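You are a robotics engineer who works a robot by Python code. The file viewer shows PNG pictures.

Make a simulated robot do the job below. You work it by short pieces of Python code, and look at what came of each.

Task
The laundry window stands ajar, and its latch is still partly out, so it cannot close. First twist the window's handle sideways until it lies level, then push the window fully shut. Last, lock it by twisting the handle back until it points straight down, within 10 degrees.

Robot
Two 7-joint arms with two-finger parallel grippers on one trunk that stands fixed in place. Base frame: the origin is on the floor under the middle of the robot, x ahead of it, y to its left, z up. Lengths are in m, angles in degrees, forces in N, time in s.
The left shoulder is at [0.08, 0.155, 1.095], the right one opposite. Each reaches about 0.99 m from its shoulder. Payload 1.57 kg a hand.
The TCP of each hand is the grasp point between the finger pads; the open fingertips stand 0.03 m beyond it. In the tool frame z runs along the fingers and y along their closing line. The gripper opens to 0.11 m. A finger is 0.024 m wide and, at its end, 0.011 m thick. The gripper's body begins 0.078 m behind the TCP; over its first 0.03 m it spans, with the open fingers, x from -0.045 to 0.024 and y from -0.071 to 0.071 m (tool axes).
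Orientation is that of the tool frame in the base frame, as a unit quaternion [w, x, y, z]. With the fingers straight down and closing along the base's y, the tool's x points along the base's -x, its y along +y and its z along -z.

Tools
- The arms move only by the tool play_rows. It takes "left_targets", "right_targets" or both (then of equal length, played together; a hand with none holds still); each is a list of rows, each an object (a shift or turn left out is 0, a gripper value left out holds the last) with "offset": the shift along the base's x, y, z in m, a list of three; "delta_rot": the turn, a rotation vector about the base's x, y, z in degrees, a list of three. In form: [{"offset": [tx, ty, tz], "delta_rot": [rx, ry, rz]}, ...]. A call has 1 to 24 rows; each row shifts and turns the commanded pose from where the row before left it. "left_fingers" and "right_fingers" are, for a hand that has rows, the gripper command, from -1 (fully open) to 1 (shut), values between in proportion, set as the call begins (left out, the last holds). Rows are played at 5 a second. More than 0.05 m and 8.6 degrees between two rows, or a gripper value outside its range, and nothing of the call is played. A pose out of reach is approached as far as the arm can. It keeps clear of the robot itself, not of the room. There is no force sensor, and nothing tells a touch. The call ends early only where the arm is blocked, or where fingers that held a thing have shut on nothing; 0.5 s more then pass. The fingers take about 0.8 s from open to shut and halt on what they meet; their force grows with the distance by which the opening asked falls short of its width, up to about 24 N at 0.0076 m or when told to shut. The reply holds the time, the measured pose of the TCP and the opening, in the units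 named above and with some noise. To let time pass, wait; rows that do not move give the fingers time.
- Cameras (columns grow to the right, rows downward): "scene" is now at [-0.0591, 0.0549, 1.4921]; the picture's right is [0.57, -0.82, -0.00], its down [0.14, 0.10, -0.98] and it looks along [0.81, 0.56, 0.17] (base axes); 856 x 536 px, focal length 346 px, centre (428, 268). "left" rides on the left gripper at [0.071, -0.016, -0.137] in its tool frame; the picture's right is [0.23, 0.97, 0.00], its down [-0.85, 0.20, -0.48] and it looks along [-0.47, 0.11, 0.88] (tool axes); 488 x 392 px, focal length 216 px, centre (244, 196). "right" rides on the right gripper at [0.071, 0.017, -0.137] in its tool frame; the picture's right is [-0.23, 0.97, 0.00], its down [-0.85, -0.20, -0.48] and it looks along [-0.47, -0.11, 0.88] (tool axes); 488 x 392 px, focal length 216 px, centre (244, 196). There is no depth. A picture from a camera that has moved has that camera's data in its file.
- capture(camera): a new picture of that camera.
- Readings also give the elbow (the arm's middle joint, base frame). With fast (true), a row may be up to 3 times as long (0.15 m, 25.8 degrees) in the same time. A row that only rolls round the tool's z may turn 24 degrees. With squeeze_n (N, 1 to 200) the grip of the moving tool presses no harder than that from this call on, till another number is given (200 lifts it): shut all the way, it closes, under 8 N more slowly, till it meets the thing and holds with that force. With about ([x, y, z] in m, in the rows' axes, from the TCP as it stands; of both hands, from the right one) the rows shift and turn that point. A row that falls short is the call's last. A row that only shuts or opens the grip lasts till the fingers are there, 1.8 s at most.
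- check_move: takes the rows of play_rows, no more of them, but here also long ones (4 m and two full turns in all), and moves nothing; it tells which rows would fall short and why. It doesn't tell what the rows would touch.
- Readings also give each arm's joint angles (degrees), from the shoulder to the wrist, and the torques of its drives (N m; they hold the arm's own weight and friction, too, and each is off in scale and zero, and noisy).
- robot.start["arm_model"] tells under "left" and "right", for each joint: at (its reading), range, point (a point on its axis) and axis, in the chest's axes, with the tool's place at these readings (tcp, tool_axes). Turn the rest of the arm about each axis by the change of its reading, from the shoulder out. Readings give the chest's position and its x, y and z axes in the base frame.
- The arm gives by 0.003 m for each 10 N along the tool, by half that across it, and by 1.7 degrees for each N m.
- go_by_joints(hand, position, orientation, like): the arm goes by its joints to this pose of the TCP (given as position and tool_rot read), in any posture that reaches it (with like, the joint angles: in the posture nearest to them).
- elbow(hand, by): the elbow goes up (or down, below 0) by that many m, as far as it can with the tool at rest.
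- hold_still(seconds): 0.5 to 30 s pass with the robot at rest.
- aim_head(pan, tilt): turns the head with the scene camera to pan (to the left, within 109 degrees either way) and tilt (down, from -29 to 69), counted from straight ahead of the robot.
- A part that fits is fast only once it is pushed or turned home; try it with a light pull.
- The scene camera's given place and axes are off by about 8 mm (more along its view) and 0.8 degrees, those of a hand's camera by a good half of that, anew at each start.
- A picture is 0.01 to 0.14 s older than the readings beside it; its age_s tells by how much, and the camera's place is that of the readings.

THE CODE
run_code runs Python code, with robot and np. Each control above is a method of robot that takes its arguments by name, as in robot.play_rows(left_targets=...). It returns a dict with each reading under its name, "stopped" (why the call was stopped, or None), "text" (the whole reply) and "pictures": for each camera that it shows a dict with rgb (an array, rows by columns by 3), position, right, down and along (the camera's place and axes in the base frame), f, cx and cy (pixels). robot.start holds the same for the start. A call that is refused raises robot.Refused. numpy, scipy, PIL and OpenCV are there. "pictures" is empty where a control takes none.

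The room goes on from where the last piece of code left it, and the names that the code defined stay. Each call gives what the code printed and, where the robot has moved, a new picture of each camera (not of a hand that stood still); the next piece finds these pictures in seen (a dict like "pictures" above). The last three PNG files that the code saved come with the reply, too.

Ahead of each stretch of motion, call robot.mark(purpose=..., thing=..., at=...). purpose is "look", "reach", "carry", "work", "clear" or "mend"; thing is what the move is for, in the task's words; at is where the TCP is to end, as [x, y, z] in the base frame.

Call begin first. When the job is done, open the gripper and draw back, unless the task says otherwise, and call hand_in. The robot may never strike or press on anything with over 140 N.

Request:
begin()

```text
The code runs in /workdir/runs/start0.
time_s: 0.0
left_position: [0.2206, 0.5757, 1.3392]
left_tool_rot: [-0.001, 0.0, 1.0, 0.0]
left_opening: 0.1101
left_joint angles: [64.6, 2.0, -3.3, 67.3, -3.3, 102.1, -68.9]
left_joint torques: [0.25, -13.05, 1.45, -7.26, 0.0, -0.08, -0.02]
left_elbow: [0.0994, 0.2636, 1.4714]
right_position: [0.4949, -0.1535, 1.3408]
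right_tool_rot: [0.0, 0.0, 1.0, -0.001]
right_opening: 0.1099
right_joint angles: [-12.4, 6.6, -1.9, 73.5, -9.0, 101.4, 8.8]
right_joint torques: [-1.95, -10.68, 1.57, -7.4, 0.07, -0.01, 0.01]
right_elbow: [0.1597, -0.2025, 1.4784]
chest position: [0.0814, 0.0008, 1.0952]
chest axes: [[1.0, 0.0, -0.0021], [0.0, 1.0, -0.0007], [0.0021, 0.0007, 1.0]]
head pan, tilt: [34.6, -10.1]
at 0 s; pictures: scene, right, left
```

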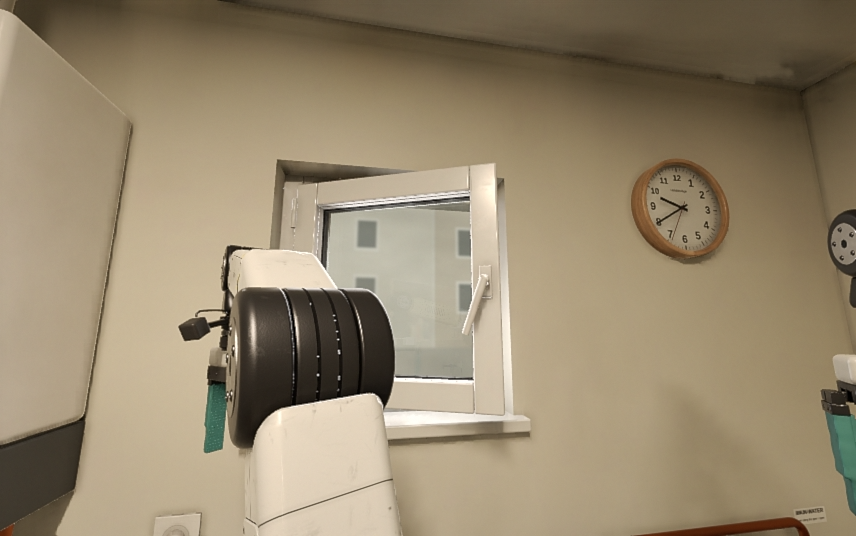

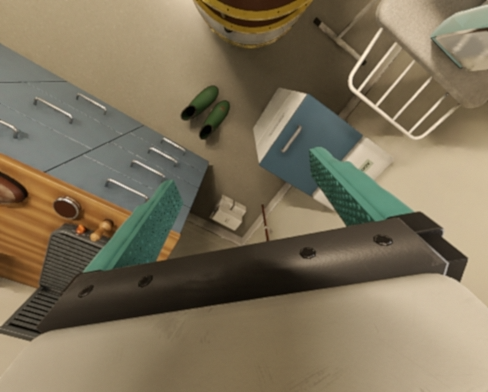

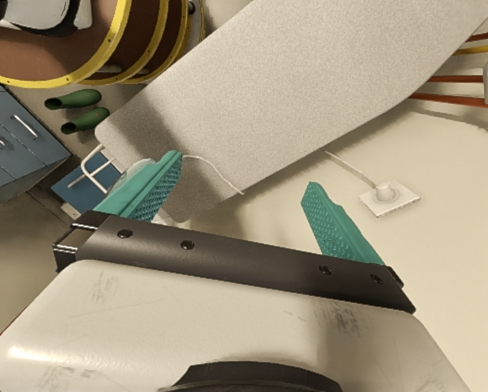

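```python
from PIL import Image
s=robot.start
print(s.keys())
for k,p in s['pictures'].items():
    print(k,{a:b for a,b in p.items() if a!='rgb'})
print(s['arm_model'])
p=s['pictures']['scene']
im=Image.fromarray(p['rgb'])
im.crop((260,130,560,460)).resize((1200,1320),Image.LANCZOS).save('a.png')
im.crop((440,240,540,360)).resize((1000,1200),Image.LANCZOS).save('b.png')
```

```text
dict_keys(['stopped', 'text', 'time_s', 'left_position', 'left_tool_rot', 'left_opening', 'left_joint angles', 'left_joint torques', 'left_elbow', 'right_position', 'right_tool_rot', 'right_opening', 'right_joint angles', 'right_joint torques', 'right_elbow', 'chest position', 'chest axes', 'head pan, tilt', 'pictures', 'arm_model'])
scene {'position': array([-0.0591,  0.0549,  1.4921]), 'right': array([ 5.683e-01, -8.228e-01, -6.000e-04]), 'down': array([ 0.1417,  0.0985, -0.985 ]), 'along': array([0.8105, 0.5597, 0.1726]), 'f': 346.5, 'cx': 428.0, 'cy': 268.0, 'age_s': 0.076}
right {'position': array([ 0.4249, -0.138 ,  1.4763]), 'right': array([ 0.2269,  0.9739, -0.002 ]), 'down': array([ 0.8563, -0.1985,  0.4768]), 'along': array([ 0.464 , -0.1098, -0.879 ]), 'f': 216.2, 'cx': 244.0, 'cy': 196.0, 'age_s': 0.074}
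left {'position': array([0.1498, 0.5599, 1.4767]), 'right': array([-2.269e-01,  9.739e-01, -5.000e-04]), 'down': array([0.8558, 0.1997, 0.4772]), 'along': array([ 0.4649,  0.1079, -0.8788]), 'f': 216.2, 'cx': 244.0, 'cy': 196.0, 'age_s': 0.089}
{'left': {'at': [64.56, 2.03, -3.35, 67.28, -3.34, 102.14, -68.86], 'range': [[-129.0, 129.0], [-84.0, 118.0], [-147.0, 147.0], [2.0, 147.0], [-164.0, 164.0], [-115.0, 115.0], [-172.0, 172.0]], 'point': [[-0.002, 0.1304, -0.1477], [-0.0023, 0.1542, 0.0004], [-0.0007, 0.1765, 0.1159], [0.0174, 0.2637, 0.3784], [0.0514, 0.3584, 0.4397], [0.1347, 0.574, 0.4898], [0.1349, 0.5741, 0.4198]], 'axis': [[-0.002, 0.1586, 0.9873], [-0.9029, 0.4241, -0.07], [-0.0132, -0.19, -0.9817], [-0.9265, 0.3716, -0.0595], [-0.352, -0.9116, -0.2122], [-0.9326, 0.3608, -0.0026], [-0.0031, -0.0008, 1.0]], 'slides': [False, False, False, False, False, False, False], 'tcp': [0.1354, 0.5742, 0.2468], 'tool_axes': [[-1.0, 0.0001, -0.0031], [0.0001, 1.0, 0.0008], [0.0031, 0.0008, -1.0]]}, 'right': {'at': [-12.37, 6.56, -1.91, 73.49, -8.99, 101.44, 8.79], 'range': [[-129.0, 129.0], [-84.0, 118.0], [-147.0, 147.0], [2.0, 147.0], [-164.0, 164.0], [-115.0, 115.0], [-172.0, 172.0]], 'point': [[-0.002, -0.1318, -0.1479], [-0.0023, -0.1558, 0.0002], [0.0106, -0.1717, 0.116], [0.0783, -0.2011, 0.3833], [0.1794, -0.1916, 0.4429], [0.4083, -0.1562, 0.4906], [0.4085, -0.1561, 0.4206]], 'axis': [[0.002, 0.16, -0.9871], [-0.2146, 0.9642, 0.1559], [0.1095, -0.1348, 0.9848], [-0.1821, 0.9713, 0.1532], [0.968, 0.1497, 0.2014], [-0.1529, 0.9882, 0.0002], [0.0031, 0.0007, -1.0]], 'slides': [False, False, False, False, False, False, False], 'tcp': [0.4091, -0.156, 0.2476], 'tool_axes': [[-1.0, 0.0, -0.0031], [0.0, 1.0, 0.0007], [0.0031, 0.0007, -1.0]]}}
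at 0 s; pictures: a.png, b.png
```

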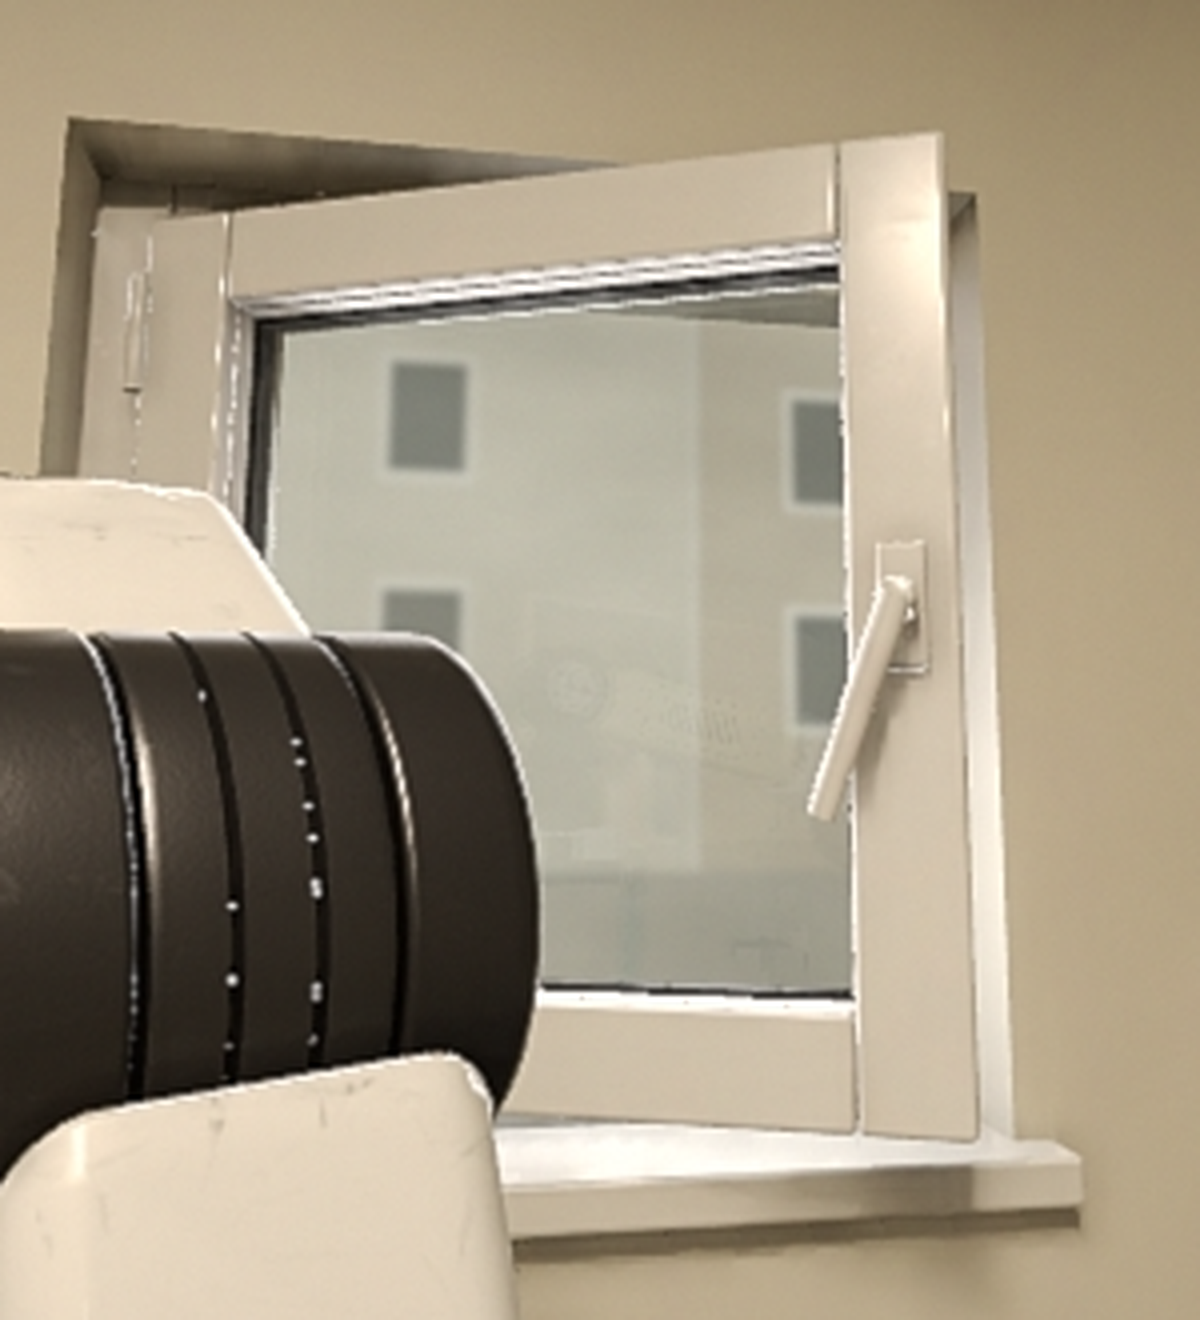

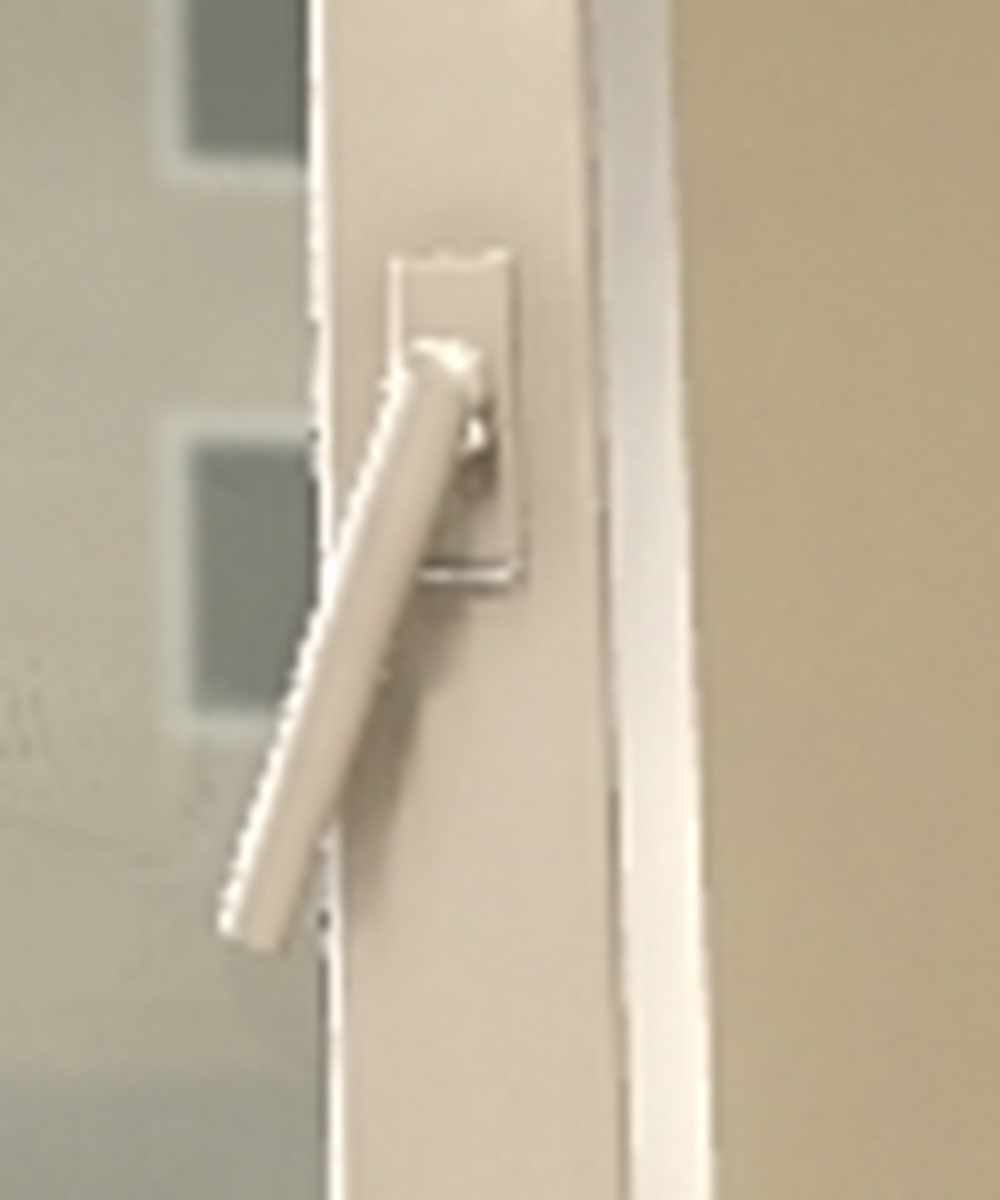

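```python
from scipy.spatial.transform import Rotation as Rot
np.set_printoptions(precision=4,suppress=True)
def ray(p,u,v):
    d=np.array(p['along'])+np.array(p['right'])*(u-p['cx'])/p['f']+np.array(p['down'])*(v-p['cy'])/p['f']
    return d/np.linalg.norm(d)
def proj(p,X):
    d=np.array(X)-p['position']; z=d@p['along']
    return np.array([p['cx']+p['f']*(d@p['right'])/z,p['cy']+p['f']*(d@p['down'])/z])
def tri(obs):
    A=np.zeros((3,3));b=np.zeros(3)
    for p,u,v in obs:
        d=ray(p,u,v);M=np.eye(3)-np.outer(d,d);A+=M;b+=M@p['position']
    X=np.linalg.solve(A,b)
    return X,[proj(p,X)-[u,v] for p,u,v in obs]
def hdir(p,a,b):
    n=np.cross(ray(p,*a),ray(p,*b)); d=np.cross(n,[0,0,1]); d/=np.linalg.norm(d)
    if d[1]>0:d=-d
    return d,np.degrees(np.arctan2(d[1],d[0]))
def crop(p,box,k,name):
    im=Image.fromarray(p['rgb']).crop(box); im.resize((im.width*k,im.height*k),Image.BICUBIC).save(name)
S0=s['pictures']['scene'];L0=s['pictures']['left'];R0=s['pictures']['right']
c=lambda x,y:(260+x/4,130+y/4)
print('recess top',hdir(S0,c(68,117),c(977,194)))
print('ceil',hdir(S0,(240,3),(802,91)))
print('sill',hdir(S0,c(512,1240),c(1082,1203)))
print('sash top',hdir(S0,c(160,220),c(940,131)))
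print('sash bot',hdir(S0,c(500,1113),c(978,1140)))
crop(S0,(130,490,230,536),10,'a.png')
crop(L0,(340,160,440,230),10,'b.png')
print(tri([(S0,177,535),(L0,386,194)]))
```

```text
recess top (array([ 0.7129, -0.7013,  0.    ]), np.float64(-44.52911632758937))
ceil (array([ 0.7096, -0.7047,  0.    ]), np.float64(-44.80141406546816))
sill (array([ 0.724 , -0.6898, -0.    ]), np.float64(-43.616473896007115))
sash top (array([ 0.3498, -0.9368,  0.    ]), np.float64(-69.52653823136218))
sash bot (array([ 0.3561, -0.9345, -0.    ]), np.float64(-69.14202511079455))
(array([0.2805, 0.8773, 1.1007]), [array([ 0.2322, -0.0733]), array([ 0.1385, -0.1076])])
at 0 s; pictures: a.png, b.png
```

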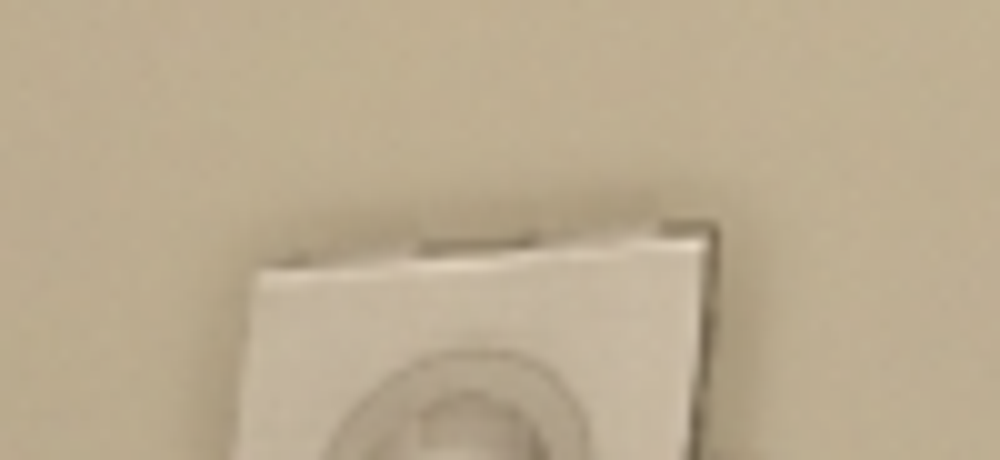

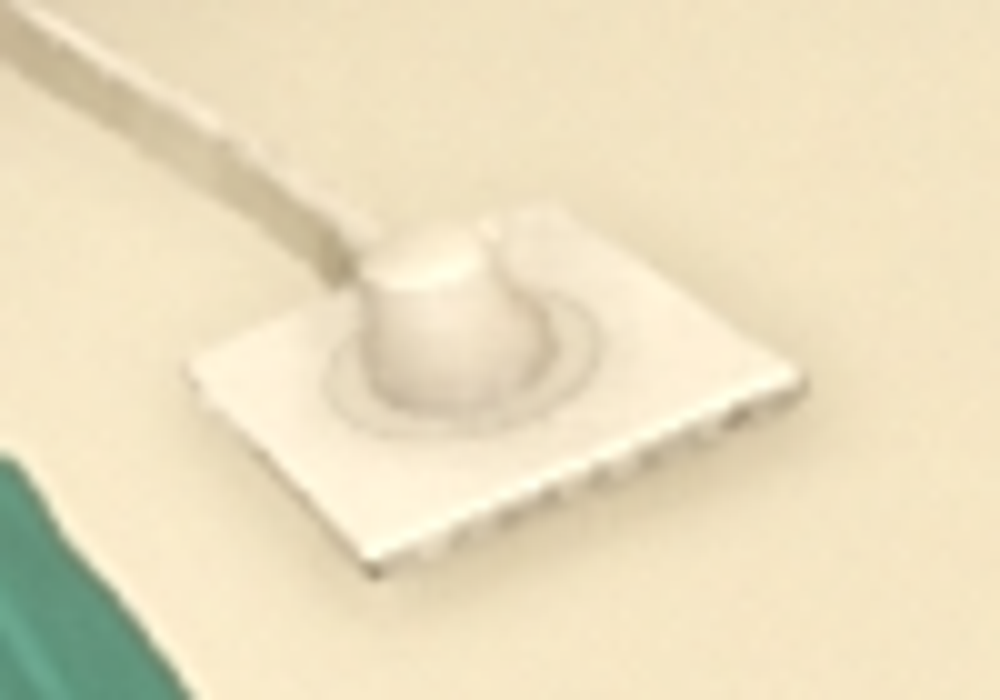

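```python
A=tri([(S0,155.5,517),(L0,419.8,197.5)]);B=tri([(S0,200.5,513.7),(L0,377,215.5)]);print(A,B,np.linalg.norm(A[0]-B[0]))
def plane(p,uv,X0,n):
    d=ray(p,*uv); return p['position']+d*((np.array(X0)-p['position'])@n)/(d@n)
def dirs(a):
    a=np.radians(a); return np.array([np.cos(a),np.sin(a),0]),np.array([-np.sin(a),np.cos(a),0])
tw,nw=dirs(-44.5)
W=(A[0]+B[0])/2+0.008*nw
print('wall d',W@nw)
for nm,uv in dict(tl=c(68,117),tr=c(977,194),br=c(1015,1140),clockt=(676,158),clockb=(690,262)).items():
    X=plane(S0,uv,W,nw);print(nm,X,X@tw)
tl=plane(S0,c(68,117),W,nw)
X=plane(S0,c(105,178),tl,tw);print('recess inner',X,(X-W)@nw)
X=plane(S0,c(99,210),tl,tw);print('frame tl',X,(X-W)@nw)
for dep in (0.04,0.06,0.08):
    H=plane(S0,c(135,330),W+dep*nw,nw)
    ts,ns=dirs(-69.4)
    print(dep,'H',H)
    for nm,uv in dict(tl=c(160,220),tr=c(940,131),br=c(978,1140),rose=(485.7,282),rt=(485.3,266),rb=(486.3,297.5)).items():
        X=plane(S0,uv,H,ns);print('  ',nm,X,(X-H)@ts)
    for nm,uv in dict(top=(484.5,274.5),tip=(465,334)).items():
        X=plane(S0,uv,H-0.05*ns,ns);print('  ',nm,X,(X-H)@ts)
```

```text
(array([0.2598, 0.9188, 1.1296]), [array([ 2.4969, -0.4361]), array([ 2.0051, -1.4299])]) (array([0.3144, 0.8615, 1.1297]), [array([ 1.4856, -0.5431]), array([ 0.9437, -0.9478])]) 0.079245690187142
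wall d 0.8441213268008159
tl [0.3813 0.8088 1.9016] -0.2949201902462989
tr [0.8036 0.3938 1.9018] 0.29709707478687286
br [0.8032 0.3942 1.2828] 0.2966184137142163
clockt [ 1.2154 -0.0108  2.0192] 0.8744540860549573
clockb [ 1.2157 -0.0112  1.687 ] 0.8749221428543745
recess inner [0.4559 0.8847 1.9106] 0.10642511579839227
frame tl [0.4487 0.8774 1.8828] 0.09620088593408035
0.04 H [0.4375 0.8097 1.7813]
   tl [0.442  0.7978 1.8536] 0.012713431266065006
   tr [0.6142 0.3394 1.8541] 0.5023834494689463
   br [0.6145 0.3388 1.3261] 0.503018387027555
   rose [0.6044 0.3657 1.5888] 0.4742987574643499
   rt [0.6044 0.3655 1.6229] 0.47444966230391317
   rb [0.6045 0.3654 1.5562] 0.4745933038240047
   top [0.5583 0.3462 1.5971] 0.47632881919414494
   tip [0.5439 0.3843 1.482 ] 0.4356146804907133
0.06 H [0.4487 0.8267 1.7879]
   tl [0.4533 0.8145 1.8617] 0.013000290672847402
   tr [0.6294 0.3458 1.8623] 0.513718974495665
   br [0.6297 0.3452 1.3224] 0.5143682384629036
   rose [0.6193 0.3727 1.5909] 0.48500059376302174
   rt [0.6194 0.3725 1.6259] 0.48515490354275037
   rb [0.6194 0.3724 1.5576] 0.4853017861171553
   top [0.5732 0.3532 1.5996] 0.48698452671977766
   tip [0.5586 0.3923 1.4817] 0.4452842251536446
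0.08 H [0.4599 0.8437 1.7944]
   tl [0.4646 0.8313 1.8699] 0.013287150079629762
   tr [0.6446 0.3522 1.8704] 0.5250544995223839
   br [0.6449 0.3516 1.3187] 0.5257180898982525
   rose [0.6343 0.3797 1.5931] 0.49570243006169373
   rt [0.6344 0.3796 1.6288] 0.4958601447815877
   rb [0.6344 0.3794 1.559 ] 0.496010268410306
   top [0.5882 0.3603 1.6022] 0.4976402342454106
   tip [0.5732 0.4003 1.4815] 0.45495376981657615
at 0 s; pictures: none, as the robot has not moved
```

```python
def q2R(q): return Rot.from_quat([q[1],q[2],q[3],q[0]])
def R2q(R): x,y,z,w=R.as_quat(); return [w,x,y,z]
G=dict(H=np.array([0.457,0.840,0]),a=0.493,off=0.048,z=1.592,r=0.065)
def pose(sa,ha,back=0.0,G=G):
    ts,ns=dirs(sa); h=np.radians(ha)
    lev=-np.cos(h)*np.array([0,0,1.])-np.sin(h)*ts
    P=G['H']+G['a']*ts-(G['off']+back)*ns+[0,0,G['z']]+G['r']*lev
    return P,Rot.from_matrix(np.column_stack([lev,np.cross(ns,lev),ns]))
def rows(poses):
    return [dict(offset=(b[0]-a[0]).tolist(),delta_rot=(b[1]*a[1].inv()).as_rotvec(degrees=True).tolist()) for a,b in zip(poses[:-1],poses[1:])]
def interp(a,b,ts):
    rv=(b[1]*a[1].inv()).as_rotvec()
    return [(a[0]+(b[0]-a[0])*t,Rot.from_rotvec(rv*t)*a[1]) for t in ts]
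cur=(np.array(s['left_position']),q2R(s['left_tool_rot']))
pre=pose(-69.4,20,0.11)
print(pre[0],(pre[1]*cur[1].inv()).magnitude()*57.3)
P1=interp(cur,pre,np.linspace(0,1,17))
r=robot.check_move(left_targets=rows(P1));print(r)
full=[cur,pre,pose(-69.4,20)]+[pose(-69.4,h) for h in (43,66,90)]+[pose(a,90) for a in (-61,-53,-44.5)]+[pose(-44.5,h) for h in (67,45,22,0)]+[pose(-44.5,0,0.12)]
r=robot.check_move(left_targets=rows(full));print(r)
def camof(P):
    R=P[1]
    Rl=q2R(s['left_tool_rot'])
    return dict(position=P[0]+R.apply(Rl.inv().apply(L0['position']-s['left_position'])),**{k:R.apply(Rl.inv().apply(L0[k])) for k in('right','down','along')},f=216.2,cx=244,cy=196)
piv=pose(-69.4,20,G={**G,'r':0})[0]
for i,P in enumerate(P1):
    cm=camof(P);print(i,P[0],P[0]-0.243*P[1].apply([0,0,1]),cm['position'],proj(cm,piv),proj(cm,G['H']+[0,0,1.6]))
```

```text
[0.4747 0.3437 1.5309] 90.1156878752573
{'stopped': None, 'text': 'every row is in reach', 'every row is in reach': '', 'pictures': {}}
{'stopped': None, 'text': 'left hand would fall short: row 7, 8, 9, 10, 11, 12, 13 (row 7: joint 1 at its end (1 is at the shoulder); short by 0.015 m and 2.0 degrees; another posture of the arm reaches the last pose)', 'left hand would fall short': 'row 7, 8, 9, 10, 11, 12, 13 (row 7: joint 1 at its end (1 is at the shoulder); short by 0.015 m and 2.0 degrees; another posture of the arm reaches the last pose)', 'pictures': {}}
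0 [0.2206 0.5757 1.3392] [0.2211 0.5757 1.5822] [0.1498 0.5599 1.4767] [-546.6435 1247.4003] [ 922.5879 1458.3465]
1 [0.2365 0.5612 1.3512] [0.2146 0.5529 1.5931] [0.1534 0.5408 1.481 ] [-252.0646  887.5487] [693.2936 932.9488]
2 [0.2524 0.5467 1.3632] [0.2083 0.5302 1.6016] [0.1577 0.522  1.484 ] [-108.34    706.4306] [599.7483 709.0745]
3 [0.2683 0.5322 1.3751] [0.2025 0.5077 1.6078] [0.1629 0.5035 1.4858] [-23.7174 595.6029] [550.459  582.5301]
4 [0.2841 0.5177 1.3871] [0.1973 0.4853 1.6118] [0.1691 0.4854 1.4866] [ 31.8029 519.5874] [521.3761 499.4976]
5 [0.3    0.5032 1.3991] [0.1929 0.4633 1.6136] [0.1764 0.4676 1.4864] [ 70.9424 463.3291] [503.4659 439.6096]
6 [0.3159 0.4887 1.4111] [0.1896 0.4417 1.6133] [0.1848 0.4503 1.4854] [100.0251 419.3409] [492.6198 393.439 ]
7 [0.3318 0.4742 1.4231] [0.1875 0.4204 1.6111] [0.1945 0.4335 1.4836] [122.56  383.473] [486.7486 356.0081]
8 [0.3477 0.4597 1.4351] [0.1868 0.3997 1.607 ] [0.2055 0.4171 1.4813] [140.6624 353.235 ] [484.7291 324.4272]
9 [0.3636 0.4452 1.447 ] [0.1877 0.3796 1.6014] [0.2178 0.4012 1.4785] [155.6974 327.0379] [485.962  296.8901]
10 [0.3794 0.4307 1.459 ] [0.1902 0.3601 1.5942] [0.2315 0.3858 1.4754] [168.602  303.8169] [490.1672 272.1964]
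11 [0.3953 0.4162 1.471 ] [0.1946 0.3412 1.5857] [0.2466 0.3709 1.4722] [180.0604 282.8292] [497.2864 249.5029]
12 [0.4112 0.4017 1.483 ] [0.201  0.3231 1.5761] [0.2631 0.3566 1.4689] [190.6068 263.5396] [507.4387 228.185 ]
13 [0.4271 0.3872 1.495 ] [0.2093 0.3057 1.5656] [0.281  0.3427 1.4658] [200.6909 245.5524] [520.9084 207.7536]
14 [0.443  0.3727 1.507 ] [0.2198 0.2891 1.5544] [0.3003 0.3294 1.463 ] [210.7246 228.5696] [538.1555 187.8026]
15 [0.4589 0.3582 1.5189] [0.2325 0.2733 1.5428] [0.3209 0.3166 1.4606] [221.1194 212.3667] [559.8476 167.9721]
16 [0.4747 0.3437 1.5309] [0.2473 0.2582 1.5309] [0.3428 0.3043 1.4587] [232.3217 196.7776] [586.916  147.9207]
at 0 s; pictures: scene
```

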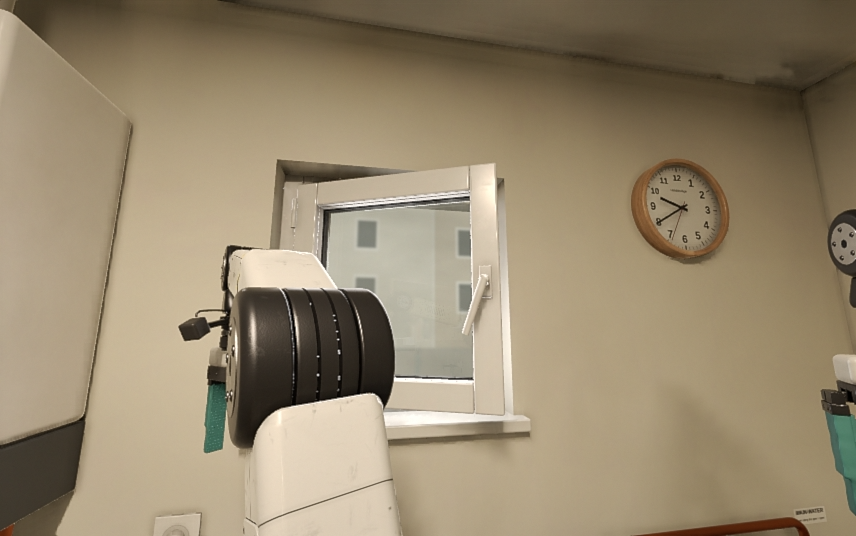

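```python
from scipy.optimize import least_squares
M=s['arm_model']['left'];CP=np.array(s['chest position']);CA=np.array(s['chest axes']).T
rng_=np.array(M['range'])
def fk(q,pts=False):
    R=np.eye(3);t=np.zeros(3);out=[]
    for i in range(7):
        p=np.array(M['point'][i]);a=np.array(M['axis'][i]);a/=np.linalg.norm(a)
        out.append(CP+CA@(R@p+t))
        Ri=Rot.from_rotvec(a*np.radians(q[i]-M['at'][i])).as_matrix()
        t=t+R@(p-Ri@p);R=R@Ri
    P=CP+CA@(R@np.array(M['tcp'])+t);RR=Rot.from_matrix(CA@R@np.array(M['tool_axes']).T)
    return (P,RR,out) if pts else (P,RR)
q0=np.array(s['left_joint angles']);print(fk(q0,True)[0],fk(q0,True)[2])
def ik(P,q,w=1e-4,qref=None):
    qref=q if qref is None else qref
    def f(x):
        a,b=fk(x);return np.r_[(a-P[0])*10,(b*P[1].inv()).as_rotvec()*3,w*(x-qref)]
    r=least_squares(f,np.clip(q,rng_[:,0]+.1,rng_[:,1]-.1),bounds=(rng_[:,0],rng_[:,1]))
    return r.x,np.linalg.norm(r.fun[:6])
q=q0
path=P1[1:]+[x for a,b in zip(full[1:-1],full[2:]) for x in interp(a,b,[.33,.67,1])]
for i,P in enumerate(path):
    q,e=ik(P,q)
    if i%3==0:print(i,q.round(0),round(e,4),fk(q,True)[2][3])
```

```text
[0.2175 0.5751 1.3414] [array([0.0791, 0.1311, 0.9474]), array([0.0791, 0.155 , 1.0955]), array([0.0809, 0.1773, 1.211 ]), array([0.0995, 0.2646, 1.4734]), array([0.1336, 0.3593, 1.5346]), array([0.2171, 0.5749, 1.5844]), array([0.2172, 0.575 , 1.5144])]
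0 [ 64.  -1.  -3.  70.   0.  99. -67.] 0.0 [0.0913 0.2461 1.4787]
3 [ 62. -11.  -2.  78.  11.  88. -63.] 0.0 [0.0618 0.1875 1.4878]
6 [ 59. -20.   0.  87.  20.  74. -61.] 0.0 [0.0305 0.1339 1.4859]
9 [ 56. -27.   4.  97.  29.  57. -60.] 0.0 [-0.0003  0.0914  1.4762]
12 [ 51. -33.   8. 105.  39.  36. -63.] 0.0 [-0.0291  0.0702  1.4648]
15 [ 36. -32.  11. 112.  47.   8. -69.] 0.0 [-0.0587  0.1034  1.461 ]
18 [ 37. -16.  16. 101.  46.   2. -70.] 0.0 [0.0291 0.1653 1.4862]
21 [ 33. -15.  10.  98.  35.   4. -84.] 0.0 [0.0278 0.1763 1.4856]
24 [ 30. -14.   6.  93.  25.   8. -97.] 0.0 [0.0302 0.1842 1.4854]
27 [  28.  -13.    5.   88.   15.   12. -112.] 0.0 [0.0357 0.1906 1.4855]
30 [ 85.  -8.  60.  79. -18.  11. -74.] 0.0001 [0.1096 0.1786 1.4877]
33 [ 60.  13.  62.  67. -87.  37. -29.] 0.0 [0.1611 0.2863 1.4579]
36 [  37.   28.   55.   45. -101.   50.  -35.] 0.0 [0.2592 0.3044 1.4125]
39 [  41.   26.   56.   53. -104.   49.   -4.] 0.0 [0.2464 0.3107 1.4165]
42 [  41.   27.   57.   57. -108.   50.   23.] 0.0 [0.2477 0.3136 1.4144]
45 [  40.   29.   58.   58. -112.   53.   48.] 0.0 [0.2605 0.3143 1.4069]
48 [  36.   32.   60.   55. -116.   56.   69.] 0.0 [0.281  0.3106 1.396 ]
51 [  46.   15.   64.   79. -109.   61.   83.] 0.0 [0.1861 0.2755 1.4551]
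at 0 s; pictures: none, as the robot has not moved
```

```python
def ikj(P,q,j,val):
    def f(x):
        a,b=fk(x);return np.r_[(a-P[0])*10,(b*P[1].inv()).as_rotvec()*3,0.02*(x[j]-val)]
    r=least_squares(f,q)
    return r.x,np.linalg.norm(r.fun)
for nm,P in [('p9',P1[9]),('p11',P1[11]),('pre',pre),('pre.07',pose(-69.4,20,.07)),('grasp',pose(-69.4,20)),('level',pose(-69.4,90)),('shut',pose(-44.5,90)),('lock',pose(-44.5,0)),('back',pose(-44.5,0,.12))]:
    print(nm)
    q=np.array([100,30,80,90,-90,50,20.])
    for j2 in (15,25,35,45,55,65,75):
        q,e=ikj(P,q,1,j2)
        if e<1e-3:print('   ',q.round(0),fk(q,True)[2][3])
```

```text
p9
    [306.  35. 206.  94.  66.  91. -87.] [0.208  0.0619 1.456 ]
    [337.  45. 206.  94.  85. 115. -93.] [0.318  0.1195 1.4069]
    [367.  55. 199.  94. 113. 142. -87.] [0.3757 0.2438 1.3393]
p11
    [279.  35. 200. 100.  63.  70. -81.] [0.1227 0.0213 1.4636]
    [317.  45. 204. 100.  85.  98. -89.] [0.2733 0.0434 1.4197]
    [349.  55. 199. 100. 110. 127. -85.] [0.3764 0.152  1.3541]
pre
    [146.  35. 161. 112. -91.  37.  47.] [-0.0753  0.3277  1.4142]
    [ 110.   45.  153.  112. -104.   64.   42.] [0.0083 0.4434 1.3545]
    [  84.   55.  154.  112. -116.   88.   34.] [0.1259 0.4897 1.2981]
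    [  57.   65.  161.  112. -135.  111.   17.] [0.2747 0.4615 1.2474]
pre.07
    [190.  25. 179. 109. -72.   9.  42.] [-0.0498  0.1926  1.466 ]
    [127.  35. 150. 109. -99.  44.  48.] [-0.0246  0.3764  1.4045]
    [ 103.   45.  146.  109. -109.   64.   41.] [0.0444 0.4526 1.3514]
    [  82.   55.  149.  109. -119.   83.   33.] [0.1394 0.4882 1.2969]
    [  61.   65.  156.  109. -134.  102.   19.] [0.2597 0.4719 1.2445]
    [  21.   75.  175.  109. -178.  120.  -23.] [0.4245 0.3049 1.2118]
grasp
    [200.  15. 184. 101. -77.   4.  49.] [0.0195 0.1931 1.4831]
    [262.  25. 222. 101. -86. -21.  76.] [0.0857 0.0735 1.481 ]
    [283.  35. 226. 101. -78. -36.  80.] [0.1505 0.019  1.4583]
    [298.  45. 225. 101. -71. -51.  86.] [ 0.2232 -0.0106  1.4227]
    [312.  55. 220. 101. -63. -66.  94.] [ 0.301  -0.0123  1.3749]
    [328.  65. 212. 101. -52. -82. 104.] [0.3789 0.0234 1.3147]
    [ 351.   75.  197.  101.  -32. -100.  124.] [0.4455 0.1303 1.2384]
level
    [165.  15. 155.  88. -43.  15. -63.] [0.0179 0.2496 1.4731]
    [125.  25. 136.  88. -81.  32. -42.] [0.0215 0.3428 1.4371]
    [105.  35. 135.  88. -96.  48. -41.] [0.0546 0.4091 1.3957]
    [  88.   45.  139.   88. -109.   63.  -45.] [0.1129 0.4549 1.3488]
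    [  71.   55.  147.   88. -124.   80.  -54.] [0.1978 0.4707 1.2993]
    [  47.   65.  162.   88. -148.   98.  -72.] [0.3192 0.4245 1.2536]
shut
    [ 32.  25.  41.  45. -93.  46. -34.] [0.2559 0.2879 1.4216]
    [  43.   35.   80.   45. -119.   58.  -38.] [0.2737 0.3328 1.3884]
    [  42.   45.  106.   45. -141.   67.  -46.] [0.3043 0.3518 1.3521]
    [  35.   55.  130.   45. -165.   73.  -58.] [0.3469 0.3449 1.3135]
lock
    [ -5.  25. -21.  55. -75.  33.  72.] [0.2779 0.2054 1.432 ]
    [-25.  35. -68.  55. -26.  20.  50.] [0.3085 0.1375 1.4154]
    [-28.  45. -92.  55.  26.  20.  17.] [0.3415 0.105  1.3852]
    [ -25.   55. -111.   55.   64.   28.   -3.] [0.3776 0.0925 1.345 ]
    [ -18.   65. -132.   55.   92.   41.   -8.] [0.4152 0.1057 1.2952]
    [   1.   75. -169.   55.  128.   63.    2.] [0.448  0.1882 1.2301]
back
    [  46.   15.   63.   79. -109.   61.   83.] [0.186  0.275  1.4553]
    [  54.   25.   85.   79. -120.   71.   78.] [0.2087 0.3247 1.4267]
    [  54.   35.   98.   79. -130.   80.   71.] [0.2401 0.3603 1.3908]
    [  50.   45.  109.   79. -142.   88.   63.] [0.279  0.3812 1.3487]
    [  44.   55.  119.   79. -156.   95.   53.] [0.3243 0.3841 1.3021]
    [  36.   65.  132.   79. -172.   98.   39.] [0.3742 0.3631 1.2533]
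    [  24.   75.  148.   79. -194.   97.   22.] [0.4264 0.3046 1.2061]
at 0 s; pictures: none, as the robot has not moved
```

```python
def pose(sa,ha,back=0.0,G=G,tilt=0):
    ts,ns=dirs(sa); h=np.radians(ha)
    lev=-np.cos(h)*np.array([0,0,1.])-np.sin(h)*ts
    P=G['H']+G['a']*ts-G['off']*ns+[0,0,G['z']]+G['r']*lev
    R=Rot.from_matrix(np.column_stack([lev,np.cross(ns,lev),ns]))*Rot.from_euler('y',-tilt,degrees=True)
    return P-back*R.apply([0,0,1]),R
ts,ns=dirs(-69.4)
for tilt in (0,10,20):
  print('tilt',tilt)
  for nm,P in [('pre.12',pose(-69.4,20,.12,tilt=tilt)),('pre.08',pose(-69.4,20,.08,tilt=tilt)),('grasp',pose(-69.4,20,tilt=tilt)),('level',pose(-69.4,90,tilt=tilt)),('shut',pose(-44.5,90,tilt=tilt)),('lock',pose(-44.5,0,tilt=tilt))]:
    q,e=ikj(P,np.array([100,45,140,100,-109,64,20.]),1,45);print('  ',nm,q.round(0),round(e,4),fk(q,True)[2][3])
for tilt,bk in((0,.07),(15,.10)):
    q1,e=ikj(pose(-69.4,20,bk,tilt=tilt),np.array([100,45,140,100,-109,64,20.]),1,45)
    for t in np.linspace(0,1,11):
        q=q0+(q1-q0)*t;P,R,pts=fk(q,True)
        tips=[P+R.apply([0,y,.03]) for y in(-.066,.066)]
        print(round(t,1),P,R.apply([0,0,1]),'sash clr',min(-(x-G['H'])@ns for x in tips).round(3),'wall',min(0.844-x@nw for x in tips).round(3),proj(camof((P,R)),piv).round())
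```

```text
tilt 0
   pre.12 [ 112.   45.  155.  113. -103.   64.   43.] 0.0 [-0.0017  0.4398  1.3555]
   pre.08 [ 104.   45.  148.  110. -108.   65.   42.] 0.0 [0.0359 0.4509 1.3521]
   grasp [  92.   45.  135.  101. -114.   62.   39.] 0.0 [0.0993 0.4575 1.3472]
   level [  88.   45.  139.   88. -109.   63.  -45.] 0.0 [0.1129 0.4549 1.3488]
   shut [  42.   45.  106.   45. -141.   67.  -46.] 0.0 [0.3043 0.3518 1.3521]
   lock [  41.   45.   92.   55. -138.   68.   59.] 0.0 [0.3123 0.3509 1.3455]
tilt 10
   pre.12 [ 130.   45.  153.  123. -117.   42.   61.] 0.0 [-0.0708  0.4049  1.3608]
   pre.08 [ 117.   45.  146.  118. -120.   47.   57.] 0.0 [-0.0189  0.4359  1.3539]
   grasp [  99.   45.  133.  107. -126.   49.   52.] 0.0 [0.0661 0.4587 1.3462]
   level [ 94.  45. 138.  85. -94.  51. -55.] 0.0 [0.0856 0.4572 1.3483]
   shut [  50.   45.  110.   50. -130.   60.  -51.] 0.0 [0.279  0.3804 1.3494]
   lock [  46.   45.   89.   64. -148.   64.   71.] 0.0 [0.2988 0.3712 1.3409]
tilt 20
   pre.12 [ 137.   45.  147.  129. -150.   35.   91.] 0.0 [-0.091   0.3908  1.3615]
   pre.08 [ 123.   45.  140.  124. -147.   38.   82.] 0.0 [-0.0416  0.427   1.3537]
   grasp [ 104.   45.  129.  111. -146.   40.   70.] 0.0 [0.0475 0.4586 1.3447]
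   level [ 97.  45. 136.  81. -73.  43. -72.] 0.0 [0.0724 0.458  1.3474]
   shut [  56.   45.  112.   51. -116.   52.  -59.] 0.0 [0.259  0.3988 1.3475]
   lock [  49.   45.   84.   69. -160.   63.   84.] 0.0 [0.2925 0.3817 1.337 ]
0.0 [0.2175 0.5751 1.3414] [ 0.002   0.0006 -1.    ] sash clr 0.294 wall 0.234 [-497. 1188.]
0.1 [0.2602 0.584  1.2908] [-0.1445  0.0144 -0.9894] sash clr 0.256 wall 0.201 [ 1560. -1481.]
0.2 [0.3038 0.5872 1.2468] [-0.2414  0.0787 -0.9672] sash clr 0.215 wall 0.168 [ 589. -277.]
0.3 [0.3509 0.5841 1.2124] [-0.2678  0.1811 -0.9463] sash clr 0.169 wall 0.134 [ 416. -113.]
0.4 [0.4024 0.5734 1.1913] [-0.2109  0.2993 -0.9306] sash clr 0.119 wall 0.101 [330. -83.]
0.5 [0.4569 0.5537 1.1881] [-0.0701  0.4072 -0.9107] sash clr 0.07 wall 0.073 [ 267. -131.]
0.6 [0.5095 0.5248 1.2078] [ 0.1406  0.4819 -0.8649] sash clr 0.027 wall 0.054 [ 202. -323.]
0.7 [0.5521 0.4878 1.2543] [ 0.392   0.5105 -0.7653] sash clr -0.001 wall 0.051 [  -64. -2089.]
0.8 [0.5739 0.4457 1.3281] [ 0.6414  0.4918 -0.5889] sash clr -0.005 wall 0.067 [318. 868.]
0.9 [0.5637 0.4015 1.4241] [ 0.8386  0.4348 -0.3282] sash clr 0.022 wall 0.107 [247. 392.]
1.0 [0.5122 0.3578 1.5309] [ 0.9361  0.3518 -0.    ] sash clr 0.088 wall 0.176 [231. 214.]
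0.0 [0.2175 0.5751 1.3414] [ 0.002   0.0006 -1.    ] sash clr 0.294 wall 0.234 [-497. 1188.]
0.1 [0.2385 0.601  1.2818] [-0.1781  0.0444 -0.983 ] sash clr 0.276 wall 0.209 [1055. -734.]
0.2 [0.2633 0.6233 1.2303] [-0.2948  0.1403 -0.9452] sash clr 0.25 wall 0.178 [ 513. -130.]
0.3 [0.2978 0.6406 1.1894] [-0.3211  0.2775 -0.9055] sash clr 0.211 wall 0.141 [384. -41.]
0.4 [0.3446 0.6492 1.1631] [-0.2426  0.4293 -0.87  ] sash clr 0.161 wall 0.099 [319. -51.]
0.5 [0.4021 0.6449 1.1576] [-0.0635  0.5618 -0.8248] sash clr 0.105 wall 0.059 [ 284. -144.]
0.6 [0.4628 0.6241 1.1796] [ 0.1902  0.6447 -0.7404] sash clr 0.054 wall 0.031 [ 289. -467.]
0.7 [0.514  0.5851 1.2332] [ 0.4717  0.6587 -0.5862] sash clr 0.014 wall 0.022 [-2183. 21252.]
0.8 [0.5413 0.5274 1.3153] [ 0.7218  0.5965 -0.3509] sash clr -0.002 wall 0.042 [133. 677.]
0.9 [0.5326 0.4511 1.4134] [ 0.8861  0.46   -0.0561] sash clr 0.031 wall 0.1 [181. 347.]
1.0 [0.4842 0.3567 1.5066] [0.9353 0.257  0.2432] sash clr 0.116 wall 0.199 [233. 193.]
at 0 s; pictures: none, as the robot has not moved
```

```python
def job(tilt=0,G=G):
    return [pose(-69.4,20,tilt=tilt,G=G)]+[pose(-69.4,h,tilt=tilt,G=G) for h in (43,66,90)]+[pose(a,90,tilt=tilt,G=G) for a in (-61,-53,-44.5)]+[pose(-44.5,h,tilt=tilt,G=G) for h in (67,45,22,0)]+[pose(-44.5,0,0.1,tilt=tilt,G=G)]
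for tilt in (-30,-20,-10,0,10,20):
    for bk in (0.05,0.08,0.11):
        r=robot.check_move(left_targets=rows([cur,pose(-69.4,20,bk,tilt=tilt)]+job(tilt)));print(tilt,bk,r['text'])
```

```text
-30 0.05 left hand would fall short: row 8, 9, 10, 11, 12, 13 (row 8: the arm is stretched; short by 0.033 m and 4.0 degrees; no clear posture reaches the last pose from here; it does with the tool turned by [21.0, -21.0, 0.0] degrees about the base axes)
-30 0.08 left hand would fall short: row 8, 9, 10, 11, 12, 13 (row 8: the arm is stretched; short by 0.032 m and 4.0 degrees; no clear posture reaches the last pose from here; it does with the tool turned by [21.0, -21.0, 0.0] degrees about the base axes)
-30 0.11 left hand would fall short: row 8, 9, 10, 11, 12, 13 (row 8: the arm is stretched; short by 0.033 m and 4.0 degrees; no clear posture reaches the last pose from here; it does with the tool turned by [21.0, -21.0, 0.0] degrees about the base axes)
-20 0.05 left hand would fall short: row 8, 9, 10, 11, 12, 13 (row 8: the arm is stretched; short by 0.008 m and 1.0 degrees; another posture of the arm reaches the last pose)
-20 0.08 left hand would fall short: row 8, 9, 10, 11, 12, 13 (row 8: the arm is stretched; short by 0.007 m and 1.0 degrees; another posture of the arm reaches the last pose)
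-20 0.11 left hand would fall short: row 8, 9, 10, 11, 12, 13 (row 8: the arm is stretched; short by 0.007 m and 1.0 degrees; another posture of the arm reaches the last pose)
-10 0.05 every row is in reach
-10 0.08 every row is in reach
-10 0.11 every row is in reach
0 0.05 every row is in reach
0 0.08 every row is in reach
0 0.11 left hand would fall short: row 7, 8, 9, 10, 11, 12, 13 (row 7: joint 1 at its end (1 is at the shoulder); short by 0.015 m and 2.0 degrees; another posture of the arm reaches the last pose)
10 0.05 every row is in reach
10 0.08 every row is in reach
10 0.11 every row is in reach
20 0.05 every row is in reach
20 0.08 every row is in reach
20 0.11 every row is in reach
at 0 s; pictures: scene
```

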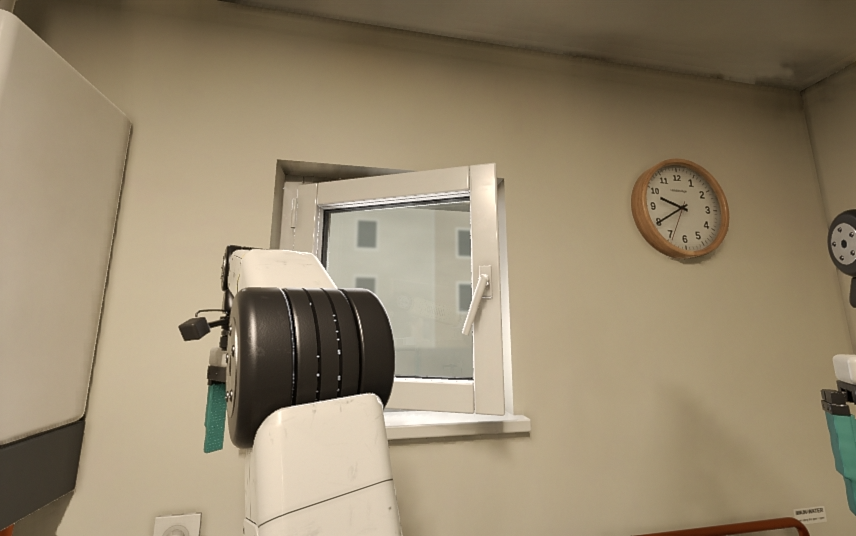

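```python
pre=pose(-69.4,20,0.075)
P1=interp(cur,pre,np.linspace(0,1,15))
for i,P in enumerate(P1):
    cm=camof(P);print(i,P[0],proj(cm,piv).round(),proj(cm,[.57,.40,1.48]).round(),proj(cm,[.64,.35,1.32]).round(),proj(cm,[.803,.394,1.283]).round(),proj(cm,[.457,.84,1.32]).round())
for dH in ([0,0,0],[.015,.005,0],[-.015,-.005,0],[0,.015,0],[0,-.015,0]):
  for r_ in (0.055,0.075):
    G2={**G,'H':G['H']+dH,'r':r_}
    print(dH,r_,robot.check_move(left_targets=rows([cur,P1[9],pose(-69.4,20,0.075,G=G2)]+job(0,G2)))['text'])
```

```text
0 [0.2206 0.5757 1.3392] [-547. 1247.] [-66. 602.] [ 45. 387.] [ 97. 402.] [385. 366.]
1 [0.2411 0.56   1.3529] [-232.  859.] [  9. 509.] [ 73. 347.] [118. 359.] [385. 324.]
2 [0.2616 0.5443 1.3666] [-87. 674.] [ 57. 444.] [ 93. 313.] [134. 324.] [386. 289.]
3 [0.2821 0.5286 1.3803] [ -5. 565.] [ 91. 394.] [108. 283.] [145. 293.] [390. 258.]
4 [0.3026 0.5129 1.394 ] [ 48. 490.] [116. 355.] [120. 256.] [154. 265.] [396. 229.]
5 [0.3231 0.4973 1.4077] [ 85. 436.] [136. 322.] [129. 230.] [161. 239.] [404. 202.]
6 [0.3436 0.4816 1.4214] [112. 393.] [152. 293.] [136. 206.] [166. 215.] [415. 175.]
7 [0.3641 0.4659 1.4351] [133. 359.] [165. 267.] [141. 181.] [170. 190.] [430. 147.]
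8 [0.3845 0.4502 1.4488] [151. 330.] [177. 243.] [145. 155.] [173. 165.] [449. 118.]
9 [0.405  0.4345 1.4624] [165. 304.] [188. 220.] [147. 128.] [175. 139.] [475.  85.]
10 [0.4255 0.4188 1.4761] [179. 282.] [198. 198.] [149.  98.] [176. 111.] [511.  48.]
11 [0.446  0.4031 1.4898] [191. 262.] [210. 176.] [149.  63.] [176.  80.] [560.   2.]
12 [0.4665 0.3874 1.5035] [203. 243.] [222. 153.] [148.  20.] [176.  44.] [633. -57.]
13 [0.487  0.3717 1.5172] [216. 227.] [238. 129.] [146. -36.] [175.  -1.] [ 748. -140.]
14 [0.5075 0.3561 1.5309] [231. 211.] [258. 103.] [ 142. -116.] [172. -59.] [ 947. -272.]
[0, 0, 0] 0.055 every row is in reach
[0, 0, 0] 0.075 every row is in reach
[0.015, 0.005, 0] 0.055 every row is in reach
[0.015, 0.005, 0] 0.075 every row is in reach
[-0.015, -0.005, 0] 0.055 every row is in reach
[-0.015, -0.005, 0] 0.075 every row is in reach
[0, 0.015, 0] 0.055 every row is in reach
[0, 0.015, 0] 0.075 every row is in reach
[0, -0.015, 0] 0.055 every row is in reach
[0, -0.015, 0] 0.075 every row is in reach
at 0 s; pictures: scene
```

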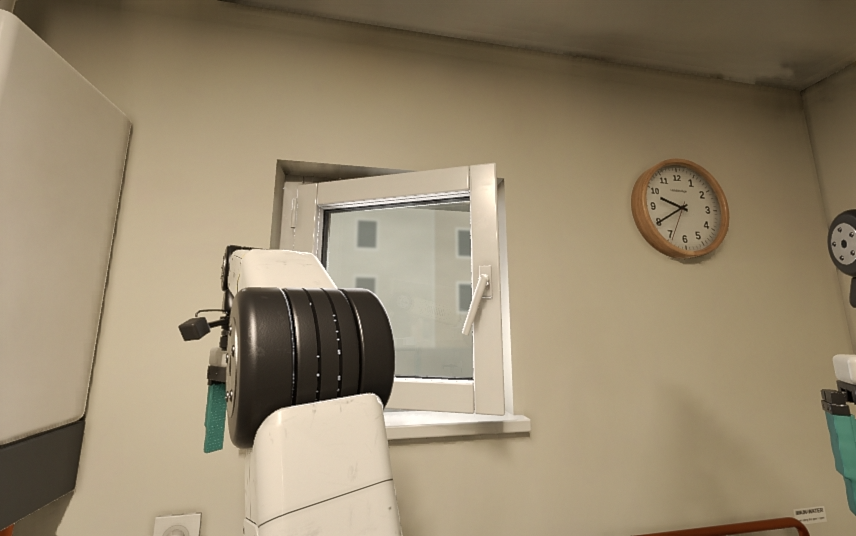

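```python
robot.mark(purpose='reach',thing="window's handle",at=pose(-69.4,20)[0].tolist())
r=robot.play_rows(left_targets=rows(P1[:10]));print(r['text'])
cmd=P1[9];r1=r
```

```text
time_s: 2.9
left_position: [0.403, 0.4338, 1.4644]
left_tool_rot: [0.451, -0.004, 0.876, 0.168]
left_opening: 0.1101
left_joint angles: [54.9, -25.9, 4.9, 95.6, 28.4, 54.1, -58.1]
left_joint torques: [0.44, -3.41, 1.39, -8.4, 0.53, -0.86, 0.01]
left_elbow: [0.0067, 0.105, 1.4789]
right_position: [0.495, -0.155, 1.3405]
right_tool_rot: [0.0, 0.0, 1.0, -0.002]
right_opening: 0.1099
right_joint angles: [-12.4, 6.6, -1.9, 73.4, -9.0, 101.5, 8.8]
right_joint torques: [-2.05, -10.8, 1.63, -7.38, 0.07, -0.01, 0.0]
right_elbow: [0.1605, -0.1976, 1.4808]
left joints allow a turn about the tool's z of: [180.0, -250.0]
chest position: [0.0832, 0.0014, 1.0946]
chest axes: [[1.0, 0.0, -0.0019], [0.0, 1.0, -0.0001], [0.0019, 0.0001, 1.0]]
head pan, tilt: [34.6, -10.1]
at 3 s; pictures: scene, left
```

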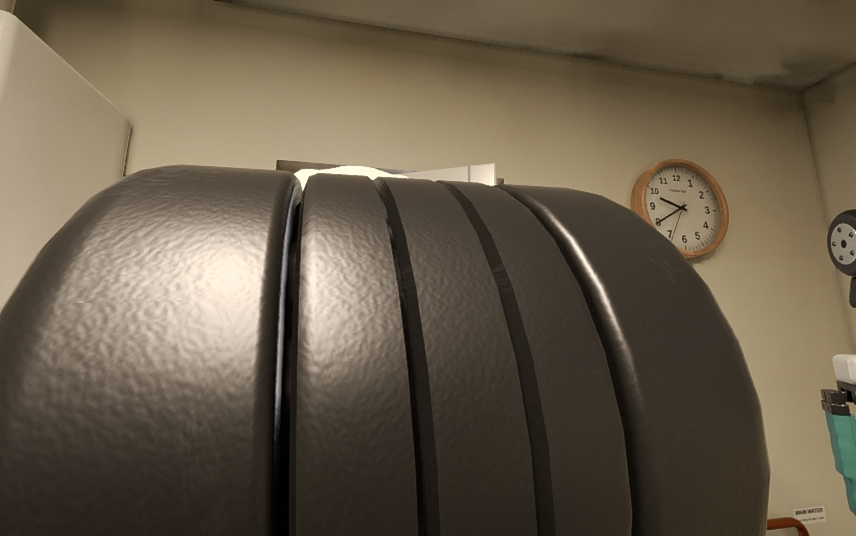

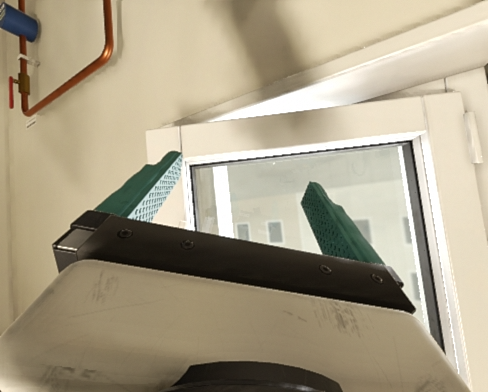

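```python
L1=seen['left'];print({k:v for k,v in L1.items() if k!='rgb'})
crop(L1,(130,100,250,240),8,'a.png')
crop(L1,(388,60,488,180),8,'b.png')
crop(S0,(440,360,540,440),10,'c.png')
```

```text
{'position': array([0.255 , 0.3876, 1.4745]), 'right': array([-0.2891,  0.9515,  0.1056]), 'down': array([ 0.0972, -0.0806,  0.992 ]), 'along': array([ 0.9523,  0.2971, -0.0691]), 'f': 216.2, 'cx': 244.0, 'cy': 196.0, 'age_s': 0.067}
at 3 s; pictures: a.png, b.png, c.png
```

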